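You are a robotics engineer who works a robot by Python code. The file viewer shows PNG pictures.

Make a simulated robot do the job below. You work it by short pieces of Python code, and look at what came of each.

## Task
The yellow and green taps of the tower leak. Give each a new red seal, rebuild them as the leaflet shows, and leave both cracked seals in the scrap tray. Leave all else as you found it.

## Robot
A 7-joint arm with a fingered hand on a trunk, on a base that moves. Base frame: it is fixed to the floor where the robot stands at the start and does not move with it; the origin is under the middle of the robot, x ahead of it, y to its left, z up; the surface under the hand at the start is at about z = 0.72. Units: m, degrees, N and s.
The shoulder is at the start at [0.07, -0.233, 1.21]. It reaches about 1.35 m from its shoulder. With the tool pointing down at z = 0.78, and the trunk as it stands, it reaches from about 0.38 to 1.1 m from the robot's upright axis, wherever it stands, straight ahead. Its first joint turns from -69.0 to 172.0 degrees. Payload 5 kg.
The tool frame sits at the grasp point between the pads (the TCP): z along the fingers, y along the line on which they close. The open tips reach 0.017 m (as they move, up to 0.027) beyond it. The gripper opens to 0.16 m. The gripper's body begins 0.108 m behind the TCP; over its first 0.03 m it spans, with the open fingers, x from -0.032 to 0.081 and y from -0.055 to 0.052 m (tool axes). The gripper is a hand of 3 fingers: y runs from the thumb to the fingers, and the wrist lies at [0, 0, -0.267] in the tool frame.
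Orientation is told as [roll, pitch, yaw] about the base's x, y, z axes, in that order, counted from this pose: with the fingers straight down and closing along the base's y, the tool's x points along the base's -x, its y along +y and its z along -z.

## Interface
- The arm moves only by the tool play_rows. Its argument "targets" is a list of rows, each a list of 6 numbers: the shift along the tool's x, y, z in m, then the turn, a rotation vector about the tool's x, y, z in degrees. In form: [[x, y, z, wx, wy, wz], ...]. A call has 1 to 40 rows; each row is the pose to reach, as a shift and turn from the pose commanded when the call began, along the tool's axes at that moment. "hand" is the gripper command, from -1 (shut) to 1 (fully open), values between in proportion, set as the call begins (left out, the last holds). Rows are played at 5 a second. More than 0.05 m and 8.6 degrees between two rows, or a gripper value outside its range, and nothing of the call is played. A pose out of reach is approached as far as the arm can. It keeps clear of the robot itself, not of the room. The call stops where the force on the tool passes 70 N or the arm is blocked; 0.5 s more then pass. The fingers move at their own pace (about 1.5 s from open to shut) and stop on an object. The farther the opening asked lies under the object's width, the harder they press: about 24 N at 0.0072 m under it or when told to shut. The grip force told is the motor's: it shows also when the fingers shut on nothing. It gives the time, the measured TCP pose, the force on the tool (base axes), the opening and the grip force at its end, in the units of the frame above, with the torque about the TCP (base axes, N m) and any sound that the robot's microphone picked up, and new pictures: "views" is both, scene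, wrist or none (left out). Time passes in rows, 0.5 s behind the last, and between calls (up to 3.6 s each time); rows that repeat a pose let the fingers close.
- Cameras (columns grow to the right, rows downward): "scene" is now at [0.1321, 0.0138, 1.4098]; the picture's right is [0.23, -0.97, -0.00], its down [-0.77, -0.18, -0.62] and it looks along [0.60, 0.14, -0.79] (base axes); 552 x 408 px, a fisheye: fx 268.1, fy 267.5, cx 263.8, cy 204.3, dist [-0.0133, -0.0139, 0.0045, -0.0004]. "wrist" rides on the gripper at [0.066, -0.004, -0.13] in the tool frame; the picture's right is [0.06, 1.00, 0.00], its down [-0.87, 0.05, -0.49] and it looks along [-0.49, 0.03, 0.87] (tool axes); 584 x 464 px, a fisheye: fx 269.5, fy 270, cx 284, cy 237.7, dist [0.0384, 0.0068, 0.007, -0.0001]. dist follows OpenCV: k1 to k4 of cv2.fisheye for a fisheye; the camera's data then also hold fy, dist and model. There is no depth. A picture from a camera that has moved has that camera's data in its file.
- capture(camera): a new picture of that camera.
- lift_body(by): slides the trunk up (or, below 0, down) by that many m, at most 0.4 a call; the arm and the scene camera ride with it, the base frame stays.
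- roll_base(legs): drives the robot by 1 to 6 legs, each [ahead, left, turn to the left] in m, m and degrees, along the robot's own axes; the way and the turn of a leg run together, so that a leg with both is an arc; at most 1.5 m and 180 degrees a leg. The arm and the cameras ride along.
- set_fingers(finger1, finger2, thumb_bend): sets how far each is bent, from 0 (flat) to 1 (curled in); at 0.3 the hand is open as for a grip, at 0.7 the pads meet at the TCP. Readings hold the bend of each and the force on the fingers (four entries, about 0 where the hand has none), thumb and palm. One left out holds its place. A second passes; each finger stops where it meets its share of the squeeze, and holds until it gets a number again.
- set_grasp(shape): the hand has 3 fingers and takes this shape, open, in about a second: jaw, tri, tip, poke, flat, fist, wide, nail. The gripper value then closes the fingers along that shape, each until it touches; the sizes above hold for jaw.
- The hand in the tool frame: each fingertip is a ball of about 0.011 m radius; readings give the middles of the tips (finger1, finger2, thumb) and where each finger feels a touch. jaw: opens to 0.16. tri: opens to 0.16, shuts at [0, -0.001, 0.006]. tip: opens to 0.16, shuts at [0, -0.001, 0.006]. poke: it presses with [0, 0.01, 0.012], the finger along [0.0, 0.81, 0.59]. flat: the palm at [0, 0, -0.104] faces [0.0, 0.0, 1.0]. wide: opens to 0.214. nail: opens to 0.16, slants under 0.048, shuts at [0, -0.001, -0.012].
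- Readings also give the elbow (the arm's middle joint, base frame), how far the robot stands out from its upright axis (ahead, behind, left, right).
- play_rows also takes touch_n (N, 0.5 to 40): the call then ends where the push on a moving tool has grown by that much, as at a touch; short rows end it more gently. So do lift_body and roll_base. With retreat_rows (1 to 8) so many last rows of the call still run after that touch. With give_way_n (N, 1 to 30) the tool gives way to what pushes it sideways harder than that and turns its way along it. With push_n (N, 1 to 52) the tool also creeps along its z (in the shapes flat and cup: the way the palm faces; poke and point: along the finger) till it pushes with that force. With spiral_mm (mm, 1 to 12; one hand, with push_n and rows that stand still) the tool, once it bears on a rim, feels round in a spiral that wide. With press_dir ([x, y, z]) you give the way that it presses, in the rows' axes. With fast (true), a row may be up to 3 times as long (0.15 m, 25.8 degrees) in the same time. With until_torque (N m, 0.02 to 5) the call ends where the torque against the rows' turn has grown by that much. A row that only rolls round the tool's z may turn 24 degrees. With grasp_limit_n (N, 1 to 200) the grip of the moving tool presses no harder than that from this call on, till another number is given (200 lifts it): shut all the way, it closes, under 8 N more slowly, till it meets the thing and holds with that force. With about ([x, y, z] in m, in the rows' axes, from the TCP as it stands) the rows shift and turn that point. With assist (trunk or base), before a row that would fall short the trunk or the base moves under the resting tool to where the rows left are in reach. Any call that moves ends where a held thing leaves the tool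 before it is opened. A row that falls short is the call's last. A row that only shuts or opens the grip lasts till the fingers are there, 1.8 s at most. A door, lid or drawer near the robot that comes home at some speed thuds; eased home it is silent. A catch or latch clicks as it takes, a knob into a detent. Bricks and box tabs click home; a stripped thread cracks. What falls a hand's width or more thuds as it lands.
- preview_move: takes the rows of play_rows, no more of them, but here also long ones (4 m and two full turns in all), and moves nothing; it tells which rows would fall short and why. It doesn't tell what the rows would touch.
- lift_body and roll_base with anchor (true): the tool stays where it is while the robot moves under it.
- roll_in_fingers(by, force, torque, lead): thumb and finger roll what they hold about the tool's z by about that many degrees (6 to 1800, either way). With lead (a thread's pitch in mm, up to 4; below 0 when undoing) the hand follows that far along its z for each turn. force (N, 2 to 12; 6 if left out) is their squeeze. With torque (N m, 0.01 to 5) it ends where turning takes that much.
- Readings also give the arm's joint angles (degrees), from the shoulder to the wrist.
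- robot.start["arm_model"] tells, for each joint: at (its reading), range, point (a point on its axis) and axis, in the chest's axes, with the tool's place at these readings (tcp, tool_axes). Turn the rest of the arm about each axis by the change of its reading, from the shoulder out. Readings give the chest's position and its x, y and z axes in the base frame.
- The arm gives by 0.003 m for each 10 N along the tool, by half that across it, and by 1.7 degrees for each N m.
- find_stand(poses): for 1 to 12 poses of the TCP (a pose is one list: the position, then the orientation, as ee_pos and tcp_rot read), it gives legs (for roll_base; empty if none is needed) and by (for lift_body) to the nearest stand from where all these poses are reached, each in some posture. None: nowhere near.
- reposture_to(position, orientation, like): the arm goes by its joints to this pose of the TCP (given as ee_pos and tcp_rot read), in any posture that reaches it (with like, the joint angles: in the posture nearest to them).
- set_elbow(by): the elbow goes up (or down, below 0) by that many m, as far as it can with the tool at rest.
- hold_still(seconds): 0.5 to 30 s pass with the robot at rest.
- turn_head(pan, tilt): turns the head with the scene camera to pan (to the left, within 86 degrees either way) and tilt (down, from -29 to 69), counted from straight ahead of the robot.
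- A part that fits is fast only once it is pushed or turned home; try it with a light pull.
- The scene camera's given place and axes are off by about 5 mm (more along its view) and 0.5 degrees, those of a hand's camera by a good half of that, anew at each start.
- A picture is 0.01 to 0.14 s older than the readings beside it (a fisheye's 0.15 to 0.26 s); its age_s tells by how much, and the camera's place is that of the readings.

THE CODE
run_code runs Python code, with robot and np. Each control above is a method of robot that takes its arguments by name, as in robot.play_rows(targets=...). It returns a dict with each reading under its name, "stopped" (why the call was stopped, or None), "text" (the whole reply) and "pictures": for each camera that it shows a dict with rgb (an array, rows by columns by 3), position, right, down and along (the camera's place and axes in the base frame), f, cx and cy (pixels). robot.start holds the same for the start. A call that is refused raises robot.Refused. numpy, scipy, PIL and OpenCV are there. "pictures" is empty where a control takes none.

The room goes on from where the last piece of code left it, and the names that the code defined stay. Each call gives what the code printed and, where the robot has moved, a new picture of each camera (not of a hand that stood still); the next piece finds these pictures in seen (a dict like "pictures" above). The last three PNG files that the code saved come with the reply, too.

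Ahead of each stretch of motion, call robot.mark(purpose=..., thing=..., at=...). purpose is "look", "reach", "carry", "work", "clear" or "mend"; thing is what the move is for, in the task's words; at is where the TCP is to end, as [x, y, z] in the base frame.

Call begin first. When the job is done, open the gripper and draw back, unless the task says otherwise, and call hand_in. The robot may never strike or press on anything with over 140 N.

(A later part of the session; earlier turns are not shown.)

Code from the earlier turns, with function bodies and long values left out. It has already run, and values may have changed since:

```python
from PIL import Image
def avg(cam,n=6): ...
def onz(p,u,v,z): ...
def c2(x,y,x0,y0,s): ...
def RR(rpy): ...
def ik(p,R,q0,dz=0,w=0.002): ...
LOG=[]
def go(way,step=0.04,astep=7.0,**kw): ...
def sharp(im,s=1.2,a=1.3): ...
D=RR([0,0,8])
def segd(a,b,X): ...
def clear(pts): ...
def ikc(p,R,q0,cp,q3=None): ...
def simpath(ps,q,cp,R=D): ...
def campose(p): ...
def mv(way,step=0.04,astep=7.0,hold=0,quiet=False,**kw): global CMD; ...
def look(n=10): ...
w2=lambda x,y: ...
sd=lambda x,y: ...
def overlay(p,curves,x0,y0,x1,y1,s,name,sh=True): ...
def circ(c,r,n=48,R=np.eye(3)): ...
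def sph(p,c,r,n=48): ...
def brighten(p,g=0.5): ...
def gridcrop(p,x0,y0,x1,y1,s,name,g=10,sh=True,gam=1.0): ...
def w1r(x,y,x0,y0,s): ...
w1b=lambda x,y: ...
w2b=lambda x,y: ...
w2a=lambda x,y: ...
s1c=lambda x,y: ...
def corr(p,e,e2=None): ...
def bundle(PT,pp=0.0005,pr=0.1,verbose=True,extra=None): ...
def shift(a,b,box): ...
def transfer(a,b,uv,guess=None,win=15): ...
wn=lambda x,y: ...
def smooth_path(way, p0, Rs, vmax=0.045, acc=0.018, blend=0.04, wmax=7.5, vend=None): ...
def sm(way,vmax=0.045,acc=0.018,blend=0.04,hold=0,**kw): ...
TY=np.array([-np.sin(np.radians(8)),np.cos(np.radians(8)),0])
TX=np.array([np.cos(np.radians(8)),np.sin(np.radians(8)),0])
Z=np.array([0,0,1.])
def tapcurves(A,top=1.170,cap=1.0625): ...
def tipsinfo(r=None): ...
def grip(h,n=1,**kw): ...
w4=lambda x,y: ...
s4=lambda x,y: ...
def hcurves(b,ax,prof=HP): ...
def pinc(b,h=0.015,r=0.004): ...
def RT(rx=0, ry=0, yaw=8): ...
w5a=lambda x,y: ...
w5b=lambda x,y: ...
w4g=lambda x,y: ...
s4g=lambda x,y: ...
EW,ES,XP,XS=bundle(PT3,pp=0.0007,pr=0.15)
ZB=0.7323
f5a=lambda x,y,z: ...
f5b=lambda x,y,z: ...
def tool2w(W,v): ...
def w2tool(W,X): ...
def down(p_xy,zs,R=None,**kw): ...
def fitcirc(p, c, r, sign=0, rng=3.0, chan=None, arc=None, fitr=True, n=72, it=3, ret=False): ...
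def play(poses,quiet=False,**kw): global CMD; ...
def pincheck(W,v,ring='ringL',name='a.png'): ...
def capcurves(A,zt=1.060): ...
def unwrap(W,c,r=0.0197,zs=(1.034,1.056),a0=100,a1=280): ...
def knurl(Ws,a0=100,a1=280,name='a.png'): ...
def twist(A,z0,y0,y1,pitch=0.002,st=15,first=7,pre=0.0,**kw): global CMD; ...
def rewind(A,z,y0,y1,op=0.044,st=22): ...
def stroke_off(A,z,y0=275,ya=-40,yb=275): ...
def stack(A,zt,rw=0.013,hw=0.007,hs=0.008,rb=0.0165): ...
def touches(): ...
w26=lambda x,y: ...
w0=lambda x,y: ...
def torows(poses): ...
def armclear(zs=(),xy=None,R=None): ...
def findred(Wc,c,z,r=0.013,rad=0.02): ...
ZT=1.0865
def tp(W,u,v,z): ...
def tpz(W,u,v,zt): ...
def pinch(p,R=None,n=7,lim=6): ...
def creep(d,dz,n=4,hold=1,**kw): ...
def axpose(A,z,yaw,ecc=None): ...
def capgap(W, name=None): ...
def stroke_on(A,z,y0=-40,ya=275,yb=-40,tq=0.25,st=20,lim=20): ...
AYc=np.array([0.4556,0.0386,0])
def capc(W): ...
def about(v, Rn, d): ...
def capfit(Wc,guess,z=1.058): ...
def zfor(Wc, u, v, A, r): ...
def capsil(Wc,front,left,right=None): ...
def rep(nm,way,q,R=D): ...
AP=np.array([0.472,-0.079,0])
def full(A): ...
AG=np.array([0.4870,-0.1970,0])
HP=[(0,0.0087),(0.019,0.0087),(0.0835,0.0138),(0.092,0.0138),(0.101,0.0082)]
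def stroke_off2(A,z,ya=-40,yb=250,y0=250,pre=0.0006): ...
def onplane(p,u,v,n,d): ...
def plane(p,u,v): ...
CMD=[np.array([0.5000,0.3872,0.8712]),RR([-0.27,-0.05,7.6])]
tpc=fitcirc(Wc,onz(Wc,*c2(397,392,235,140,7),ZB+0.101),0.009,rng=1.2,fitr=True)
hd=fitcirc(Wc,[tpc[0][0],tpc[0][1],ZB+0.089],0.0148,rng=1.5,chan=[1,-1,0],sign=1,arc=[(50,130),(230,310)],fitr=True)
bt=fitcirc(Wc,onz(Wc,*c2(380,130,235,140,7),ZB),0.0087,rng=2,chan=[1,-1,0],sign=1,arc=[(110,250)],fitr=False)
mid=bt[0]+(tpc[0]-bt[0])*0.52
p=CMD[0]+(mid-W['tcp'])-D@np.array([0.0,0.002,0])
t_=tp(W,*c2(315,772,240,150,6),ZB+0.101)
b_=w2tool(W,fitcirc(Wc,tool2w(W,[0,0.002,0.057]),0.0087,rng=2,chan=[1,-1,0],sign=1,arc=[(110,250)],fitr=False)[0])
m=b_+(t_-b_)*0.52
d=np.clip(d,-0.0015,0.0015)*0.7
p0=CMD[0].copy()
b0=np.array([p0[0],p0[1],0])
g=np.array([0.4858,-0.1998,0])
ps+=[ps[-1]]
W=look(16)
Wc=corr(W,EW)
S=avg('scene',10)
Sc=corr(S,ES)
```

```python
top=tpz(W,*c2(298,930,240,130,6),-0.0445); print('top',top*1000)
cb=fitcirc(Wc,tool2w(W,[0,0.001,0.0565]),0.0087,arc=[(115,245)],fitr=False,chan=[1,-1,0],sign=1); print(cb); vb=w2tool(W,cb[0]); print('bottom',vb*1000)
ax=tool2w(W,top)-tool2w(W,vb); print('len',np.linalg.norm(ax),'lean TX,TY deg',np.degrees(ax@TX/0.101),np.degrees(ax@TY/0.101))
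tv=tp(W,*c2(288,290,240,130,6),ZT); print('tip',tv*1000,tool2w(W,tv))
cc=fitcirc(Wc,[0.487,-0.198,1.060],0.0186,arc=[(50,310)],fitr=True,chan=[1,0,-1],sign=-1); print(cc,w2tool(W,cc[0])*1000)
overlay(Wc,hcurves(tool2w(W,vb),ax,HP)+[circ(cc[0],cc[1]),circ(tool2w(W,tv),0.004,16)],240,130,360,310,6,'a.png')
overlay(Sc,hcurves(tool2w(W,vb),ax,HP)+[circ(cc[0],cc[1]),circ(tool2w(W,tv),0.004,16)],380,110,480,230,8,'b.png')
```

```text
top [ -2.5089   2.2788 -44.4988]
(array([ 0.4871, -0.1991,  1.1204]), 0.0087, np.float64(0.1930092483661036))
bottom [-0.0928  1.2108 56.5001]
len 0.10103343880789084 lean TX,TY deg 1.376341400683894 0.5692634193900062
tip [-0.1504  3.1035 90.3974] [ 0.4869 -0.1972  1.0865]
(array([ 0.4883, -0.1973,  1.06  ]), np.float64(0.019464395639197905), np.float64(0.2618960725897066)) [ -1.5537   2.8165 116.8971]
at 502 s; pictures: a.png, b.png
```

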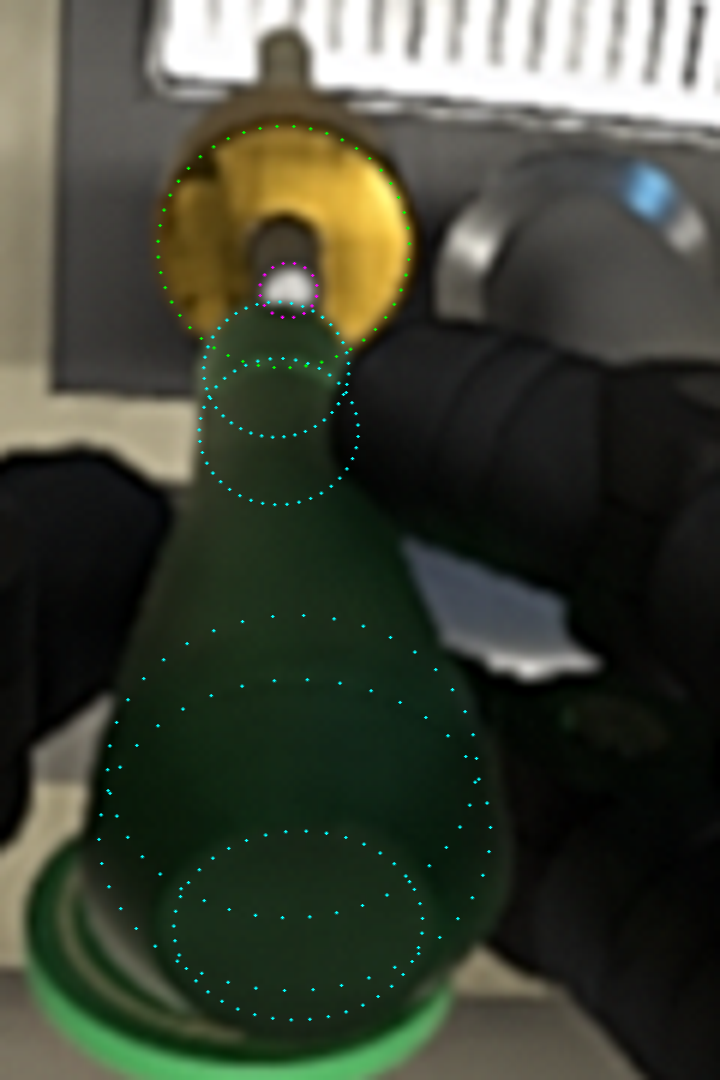

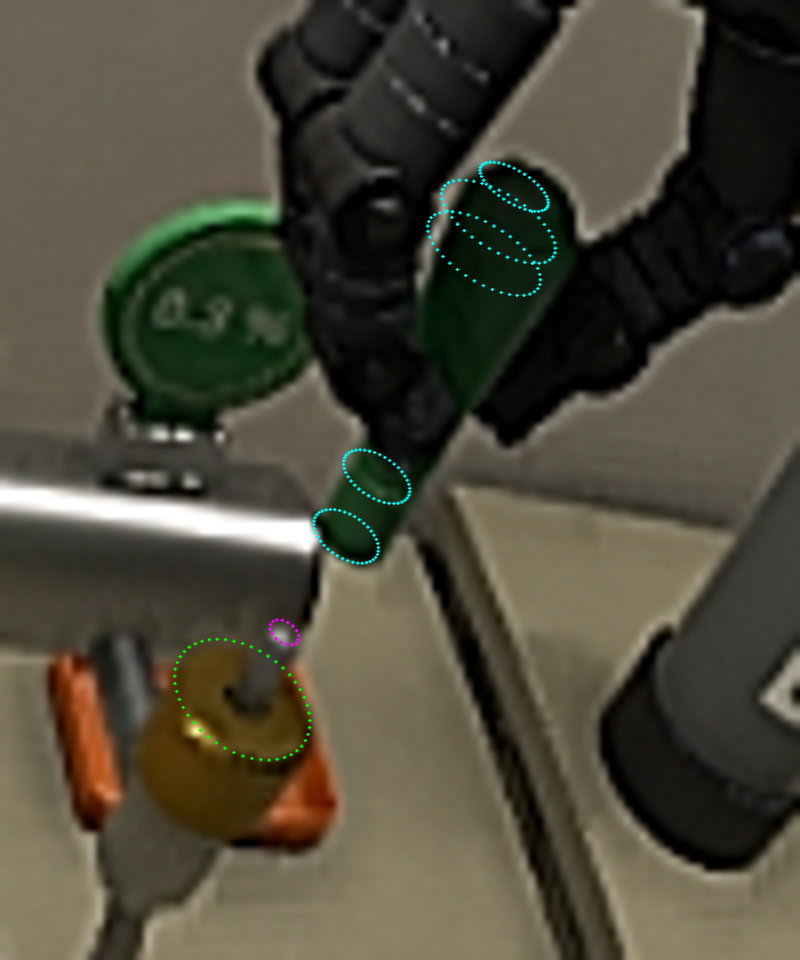

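```python
VB=vb.copy(); p=CMD[0]+0.0011*TX+0.0013*TY
r=down(p,[1.174,1.166,1.158,1.153,1.1505,1.150,1.150])
W=look(16); Wc=corr(W,EW)
cb=fitcirc(Wc,tool2w(W,VB),0.0087,arc=[(115,245)],fitr=False,chan=[1,-1,0],sign=1); vb=w2tool(W,cb[0]); print('bottom',vb*1000)
cc=fitcirc(Wc,[0.487,-0.198,1.060],0.0194,arc=[(50,310)],fitr=True,chan=[1,0,-1],sign=-1); print(cc,w2tool(W,cc[0])*1000)
hh=fitcirc(Wc,cc[0],0.0058,rng=1.2,arc=[(100,260)],fitr=False,chan=[1,0,0],sign=1); print('hole',hh,w2tool(W,hh[0])*1000)
overlay(Wc,[circ(cb[0],0.0087),np.r_[circ(cc[0],cc[1]),circ(hh[0],0.0058,20)]],255,140,325,215,11,'a.png')
S=avg('scene',10); Sc=corr(S,ES); gridcrop(S,390,160,450,220,14,'b.png',gam=0.7)
```

```text
stopped: None time=503.2 | ee_pos=[0.4886, -0.1988, 1.1494] | tcp_rot=[0.1, 0.0, 8.3] | contact_force=[0.2, 0.6, -0.4] | torque=[0.02, -0.03, 0.02] | gripper_width=0.0122 | finger_force=16.7 | joint angles=[148.0, 43.6, -115.8, 137.0, -71.5, 39.2, 82.2]
   >> touch: [[0.01, 0.009, 0.0048], [-0.0074, 0.0069, 0.0047], [0.0007, -0.0101, 0.0034]]
   >> joints allow a turn about the tool's z of: [90.0, -250.0]
   cmd [ 0.4867 -0.1984  1.15  ] elbow [0.314, -0.5964, 1.573] rows 7
cam-tcp [ 0.4895 -0.1986  1.1487] [ 0.09 -0.07  8.1 ]
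bottom [-0.0037  1.3441 56.5002]
(array([ 0.4904, -0.1979,  1.06  ]), np.float64(0.019579075540945408), np.float64(0.29851920339160054)) [-0.9207  0.3981 88.6842]
hole (array([ 0.4893, -0.1984,  1.06  ]), 0.0058, np.float64(0.08221872845159284)) [ 0.2639  0.0701 88.6823]
at 503 s; pictures: scene, wrist, a.png, b.png
```

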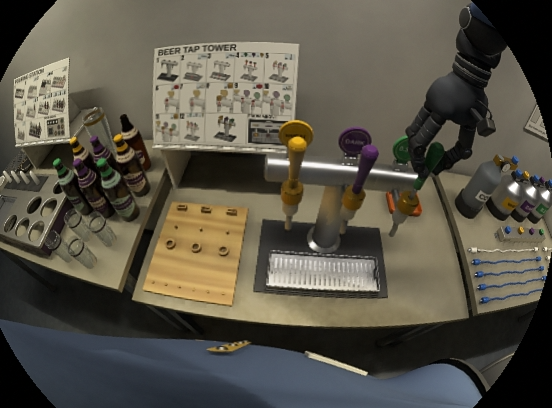

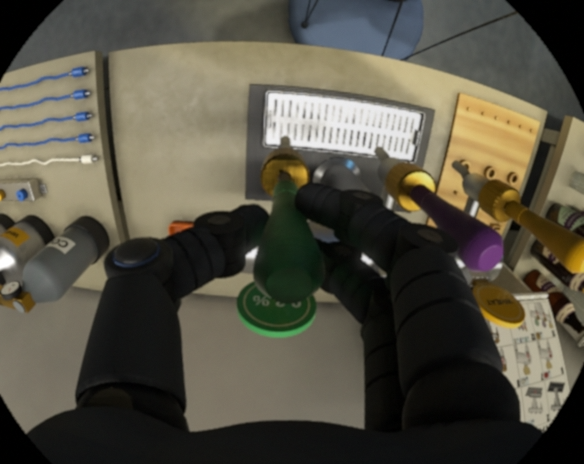

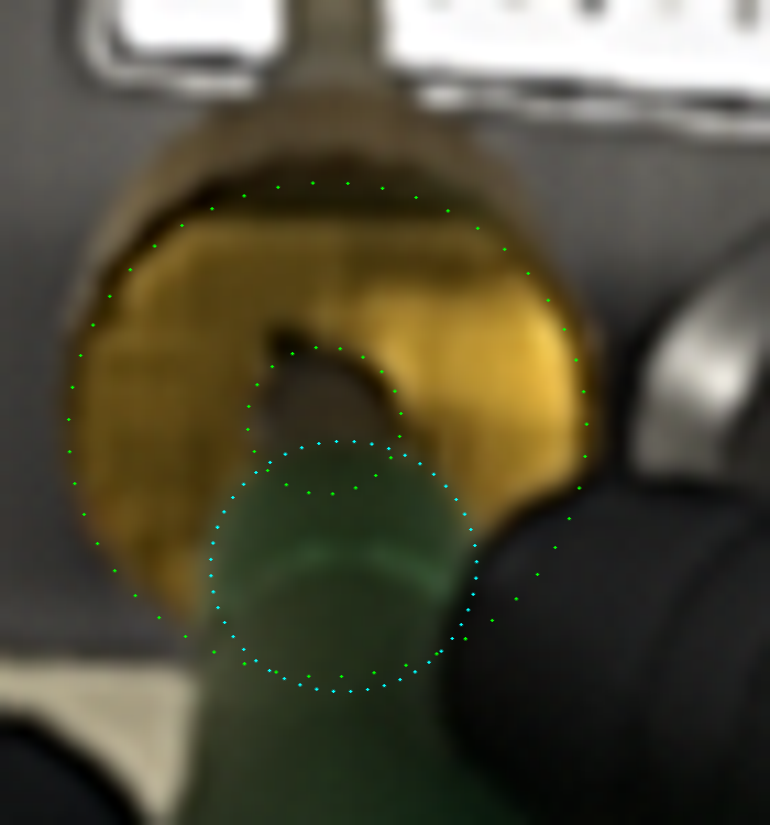

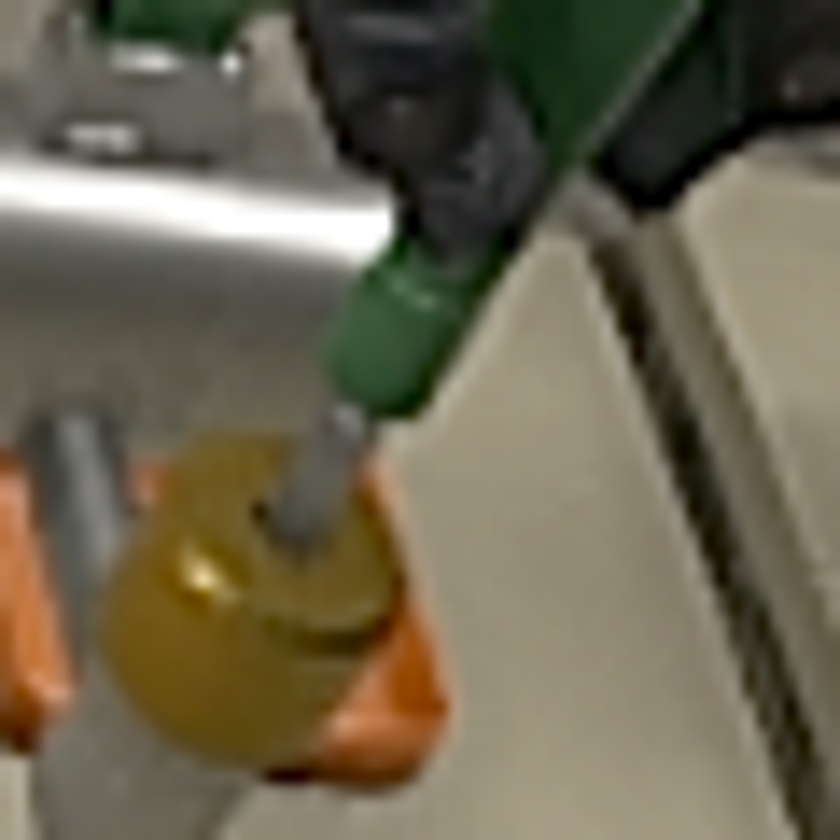

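```python
p=CMD[0]-0.0002*TX-0.0006*TY
r=down(p,[1.148,1.1455,1.143,1.141,1.139,1.136,1.132,1.128,1.125,1.122],touch_n=5); tipsinfo()
```

```text
stopped: None time=505.8 | ee_pos=[0.4876, -0.2011, 1.1201] | tcp_rot=[0.1, 0.1, 8.2] | contact_force=[0.6, 0.7, -0.5] | torque=[0.03, 0.04, -0.02] | gripper_width=0.0117 | finger_force=16.5 | joint angles=[145.7, 43.9, -116.7, 138.5, -70.3, 36.0, 83.4]
   >> touch: [[0.0097, 0.0088, 0.0052], [-0.0075, 0.0063, 0.0056], [0.0013, -0.0101, 0.0038]]
   >> joints allow a turn about the tool's z of: [90.0, -250.0]
   cmd [ 0.4866 -0.199   1.122 ] elbow [0.3249, -0.5979, 1.5629] rows 10
tips [[0.0148, 0.015, 0.0054], [-0.0147, 0.0101, 0.005], [0.0004, -0.0192, 0.0041]] forces [11.9, 9.1, 0.0, 0.1, 14.4, 0.1] bend [0.68, 0.7, 0.66] | centre(tool,mm) [2.1 0.2] R 19.5
at 506 s; pictures: scene, wrist
```

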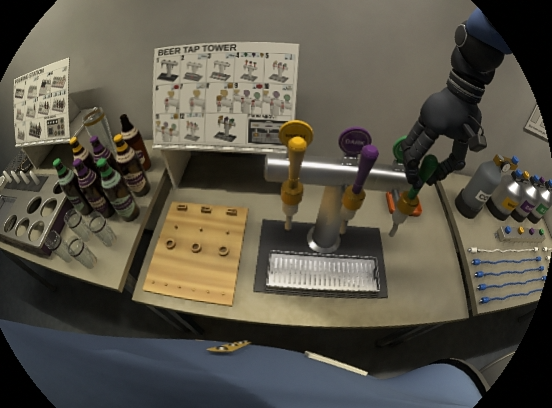

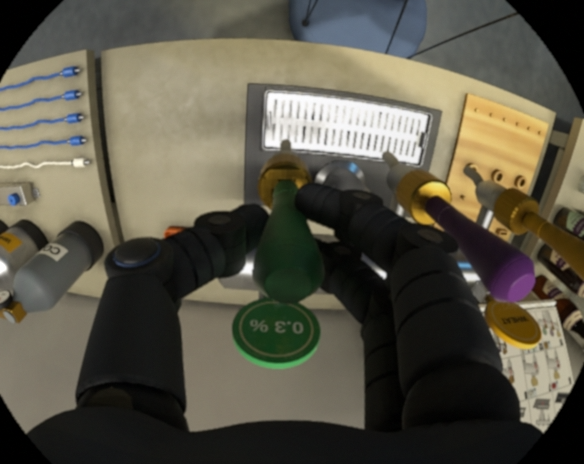

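```python
robot.mark(purpose="work",thing="green handle",at=[CMD[0][0],CMD[0][1],1.119])
r=down(CMD[0],[1.1205,1.119,1.1175,1.116,1.1145,1.113,1.1115,1.110],touch_n=14); tipsinfo(); print(r.get('heard'))
W=look(12); Wc=corr(W,EW); gridcrop(W,240,130,360,320,5,'a.png',gam=0.55)
```

```text
stopped: stopped in row 5: the force on the tool changed by as much as was asked; the commanded pose now lies on the row's line, as far along as the tool got time=507.4 | ee_pos=[0.488, -0.2009, 1.1201] | tcp_rot=[0.1, 0.1, 8.2] | contact_force=[0.6, 0.1, 3.3] | torque=[0.03, 0.06, 0.0] | gripper_width=0.012 | finger_force=24.3 | joint angles=[145.7, 43.9, -116.7, 138.4, -70.3, 36.0, 83.3]
   >> touch: [[0.0103, 0.0089, 0.0055], [-0.0084, 0.0064, 0.0046], [0.0013, -0.0109, 0.003]]
   >> joints allow a turn about the tool's z of: [90.0, -250.0]
   >> heard: snap
   >> stopped in row 5: the force on the tool changed by as much as was asked; the commanded pose now lies on the row's line, as far along as the tool got
   cmd [ 0.4866 -0.199   1.1201] elbow [0.3243, -0.5979, 1.5589] rows 8
tips [[0.0153, 0.0152, 0.0051], [-0.0147, 0.0101, 0.005], [0.0002, -0.0186, 0.004]] forces [15.8, 11.2, 0.0, 0.1, 21.5, 0.1] bend [0.68, 0.71, 0.66] | centre(tool,mm) [2.3 0.7] R 19.4
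snap
cam-tcp [ 0.4882 -0.2005  1.1196] [ 0.03 -0.05  8.12]
at 507 s; pictures: scene, wrist, a.png
```

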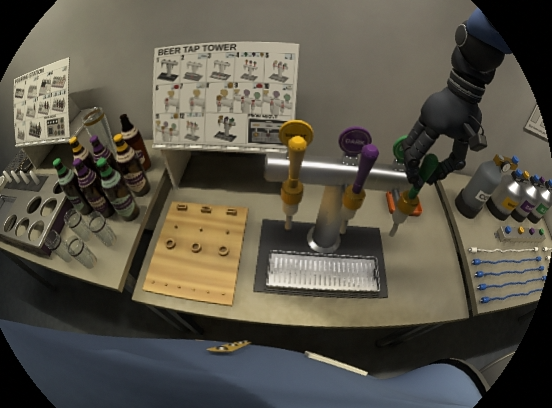

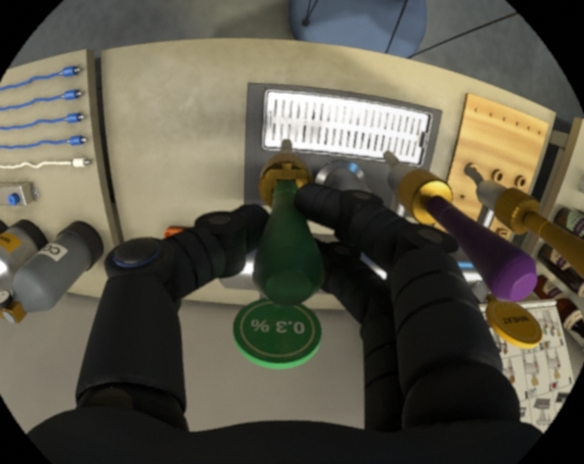

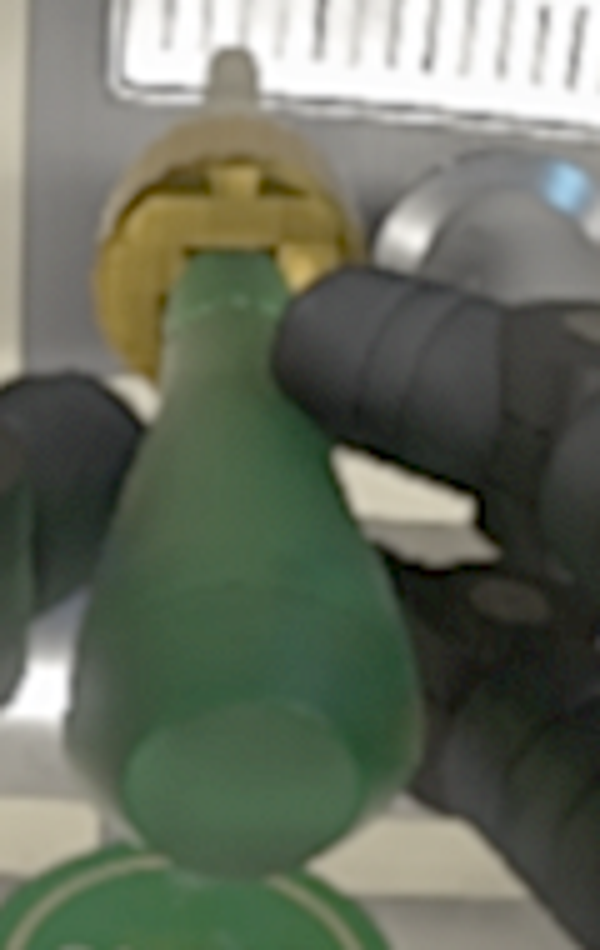

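```python
p0=CMD[0].copy()
robot.mark(purpose="clear",thing="green handle",at=[0.42,-0.24,1.28])
ps=[(p0+0.0005*Z,D),(p0+0.001*Z,D)]+smooth_path([(np.array([p0[0],p0[1],1.21]),D)],p0+0.001*Z,D,vmax=0.04,acc=0.018)[:-1]
r=play(ps,hand=0.058/0.08-1,quiet=True); print(r['stopped'],r['ee_pos'],r['contact_force'],r.get('heard'))
r=sm([(np.array([0.42,-0.24,1.28]),D)],vmax=0.04,acc=0.016,hold=1,hand=1)
W=look(16); Wc=corr(W,EW); S=avg('scene',16); Sc=corr(S,ES)
Image.fromarray(sharp(S['rgb'])).resize((1104,816),Image.BICUBIC).save('a.png')
Image.fromarray(sharp(W['rgb'])).resize((1168,928),Image.BICUBIC).save('b.png')
gridcrop(S,260,110,460,245,6,'c.png',gam=0.8)
```

```text
None [0.4893, -0.2003, 1.2094] [0.0, -0.2, -0.7] None
stopped: None time=511.8 | ee_pos=[0.4228, -0.2411, 1.28] | tcp_rot=[0.2, 0.0, 8.3] | contact_force=[1.2, 0.1, 0.7] | torque=[0.03, -0.02, -0.03] | gripper_width=0.1597 | finger_force=0.0 | joint angles=[165.6, 46.6, -117.0, 134.1, -80.4, 56.6, 71.6]
   >> joints allow a turn about the tool's z of: [100.0, -240.0]
   cmd [ 0.42 -0.24  1.28] elbow [0.1906, -0.6175, 1.6067] rows 7
cam-tcp [ 0.4225 -0.2406  1.2795] [ 0.18 -0.11  8.08]
at 512 s; pictures: scene, wrist, a.png, b.png, c.png
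```

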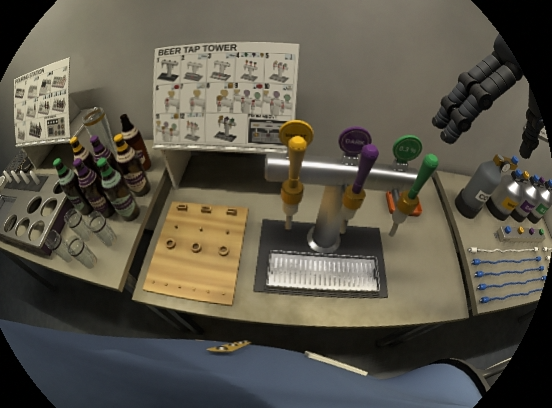

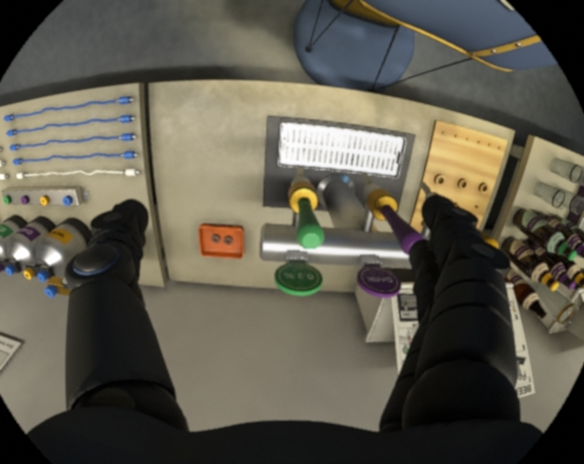

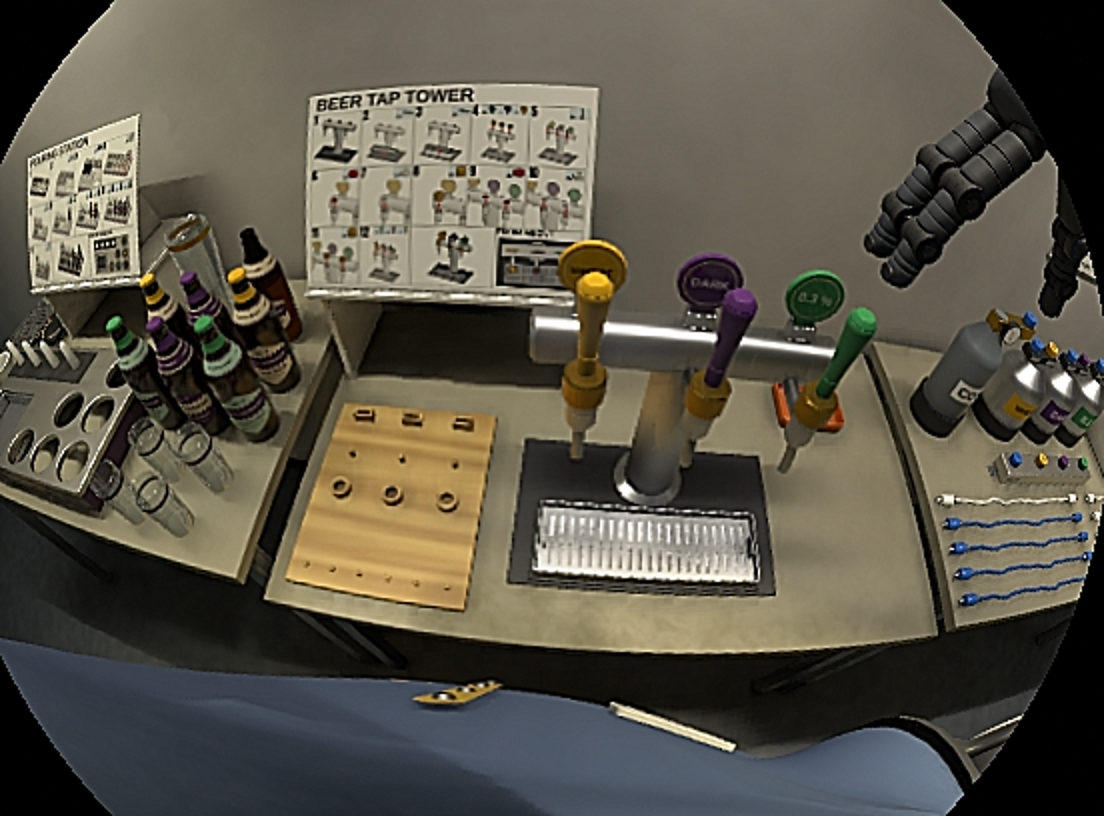

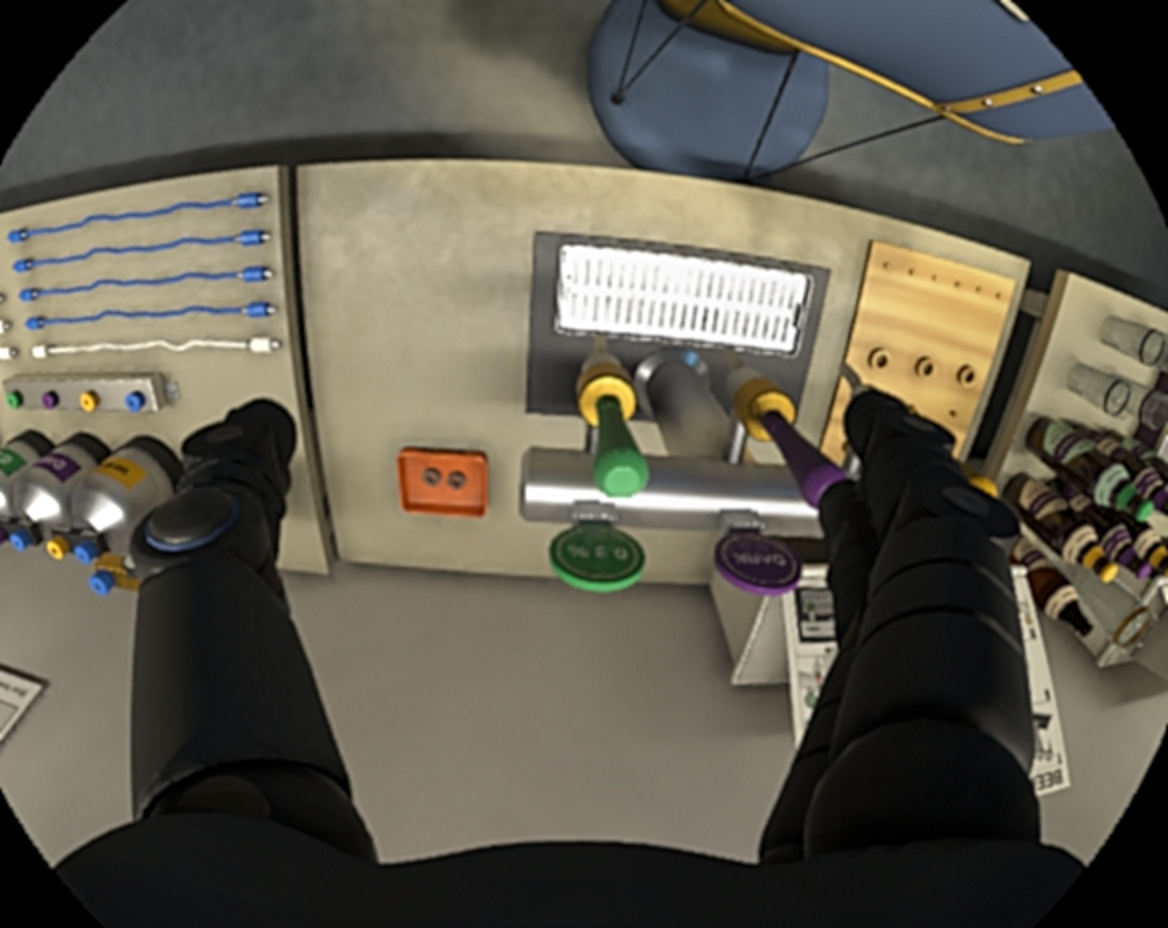

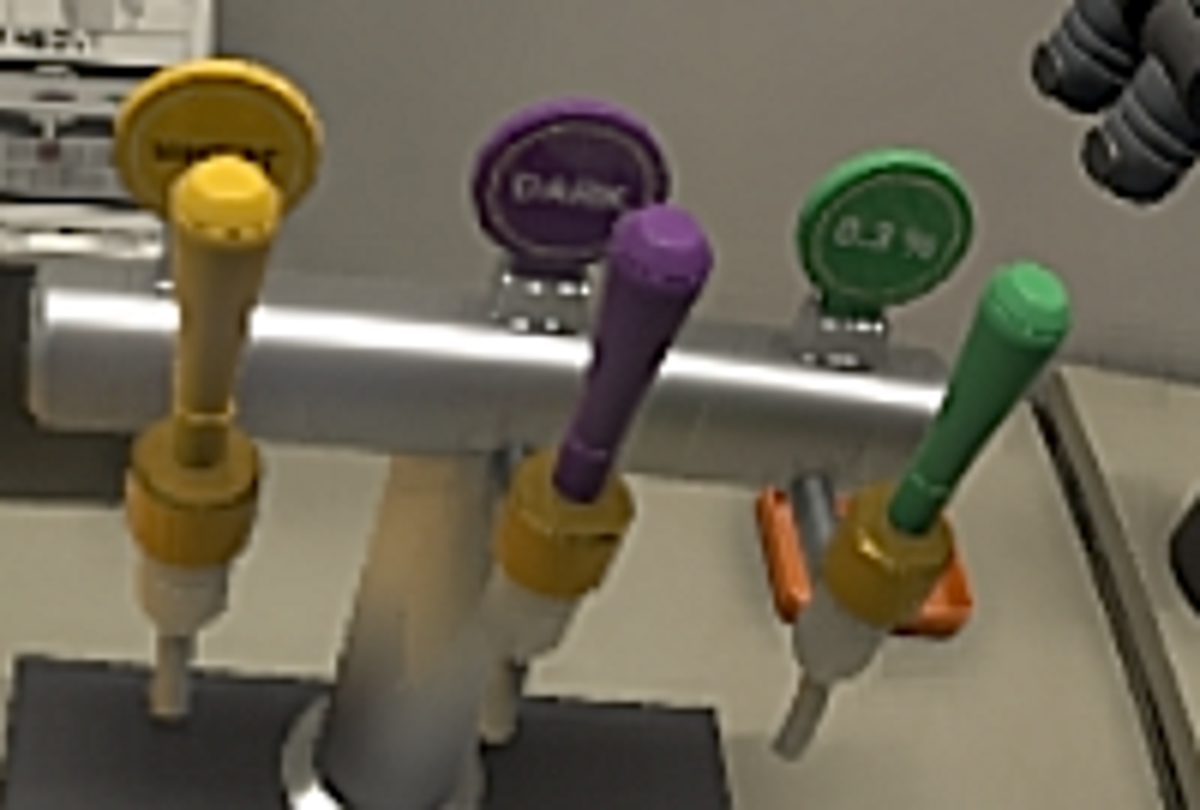

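```python
S0=robot.start['pictures']['scene']; S0c=corr(S0,ES)
print(S0['position'],S['position'])
overlay(S0c,full(AYc)+full(AP)+full(AG),260,110,460,245,5,'a.png')
overlay(Sc,full(AYc)+full(AP)+full(AG),260,110,460,245,5,'b.png')
Image.fromarray(np.vstack([S0['rgb'][:350],S['rgb'][:350]])).resize((994,1260),Image.BICUBIC).save('c.png')
print([(r['time'],r['heard']) for r in LOG if r.get('heard')])
```

```text
[0.1321 0.0138 1.4098] [0.1297 0.0118 1.4164]
[(11.3, 'pop'), (260.4, 'snap'), (271.0, 'pop'), (507.4, 'snap')]
at 512 s; pictures: a.png, b.png, c.png
```

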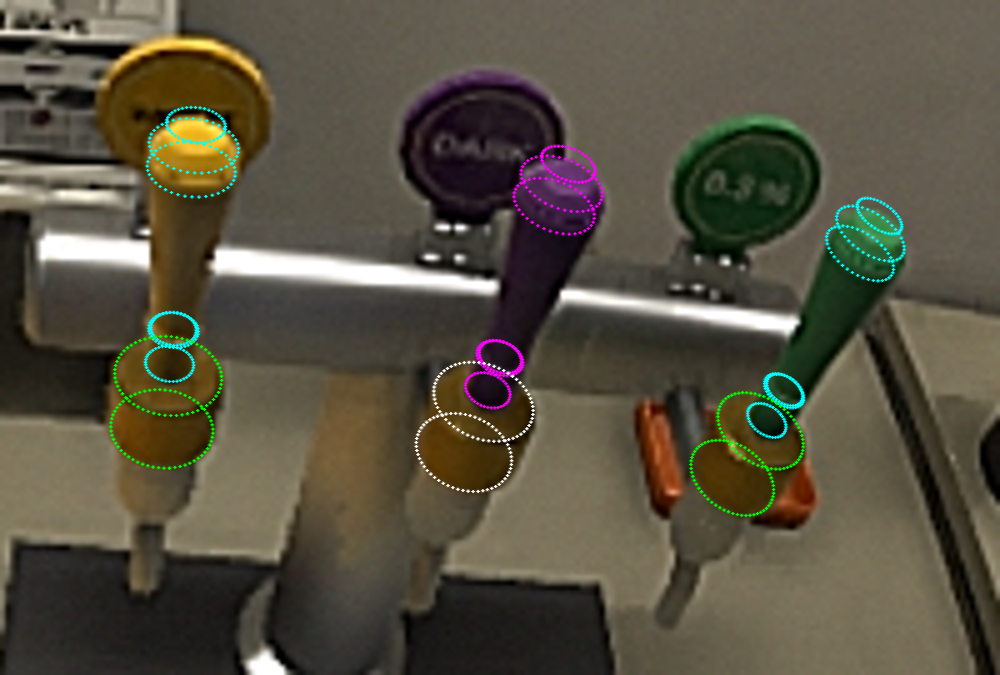

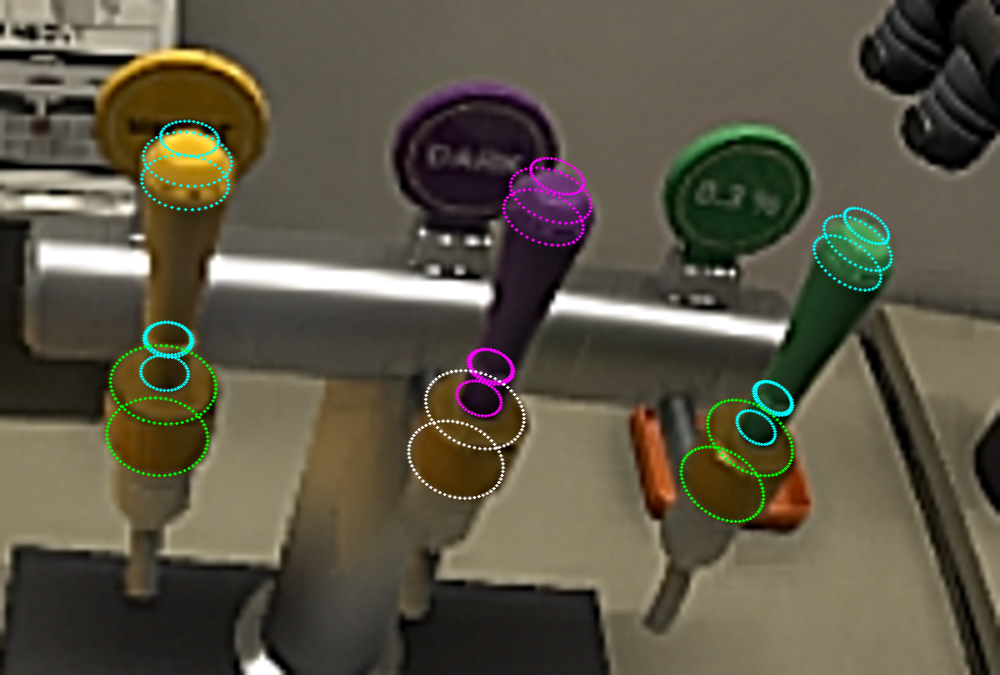

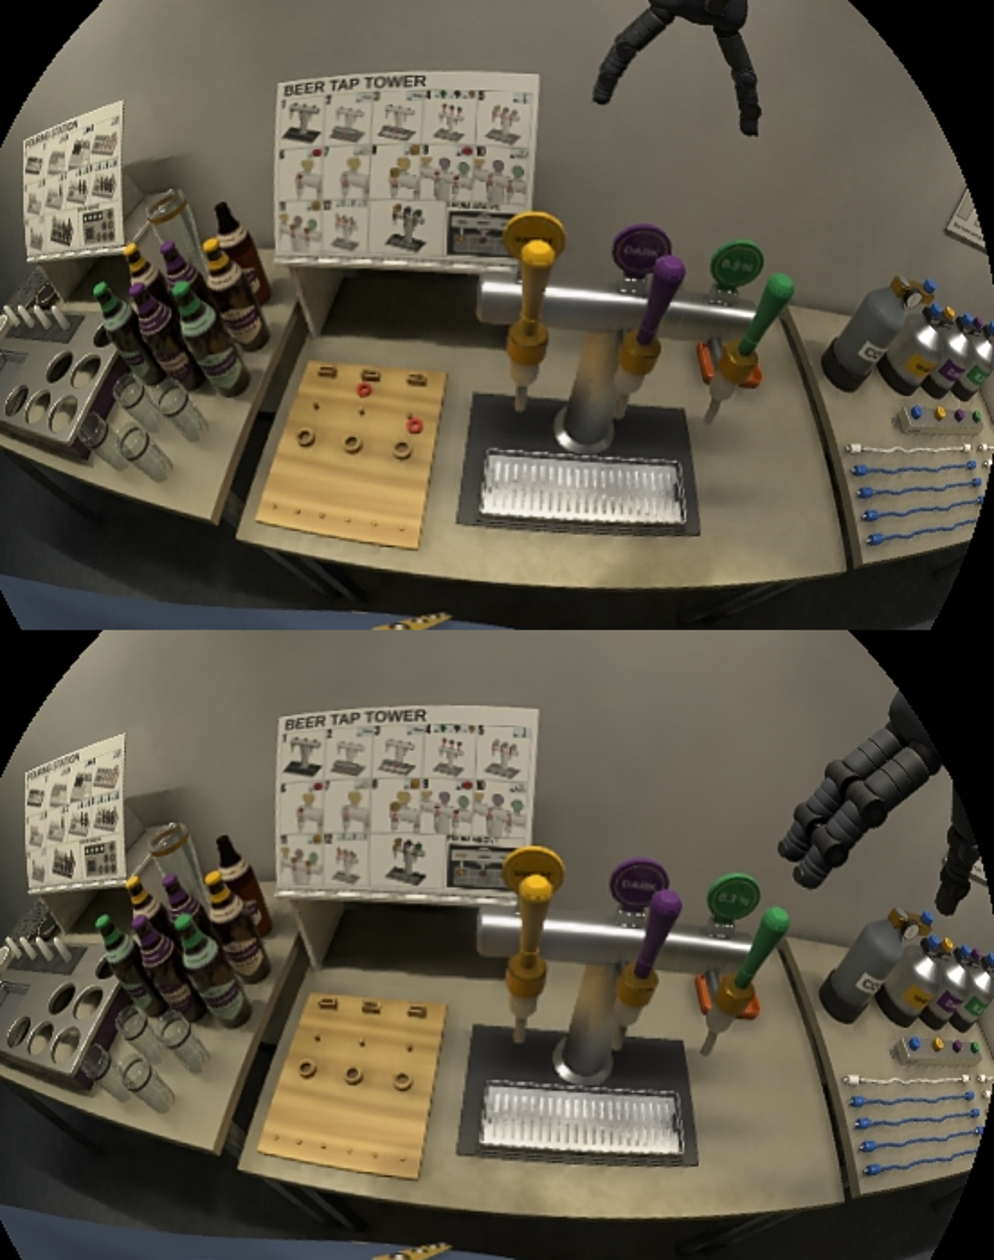

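Request:
hand_in()

```text
Handed in.
```

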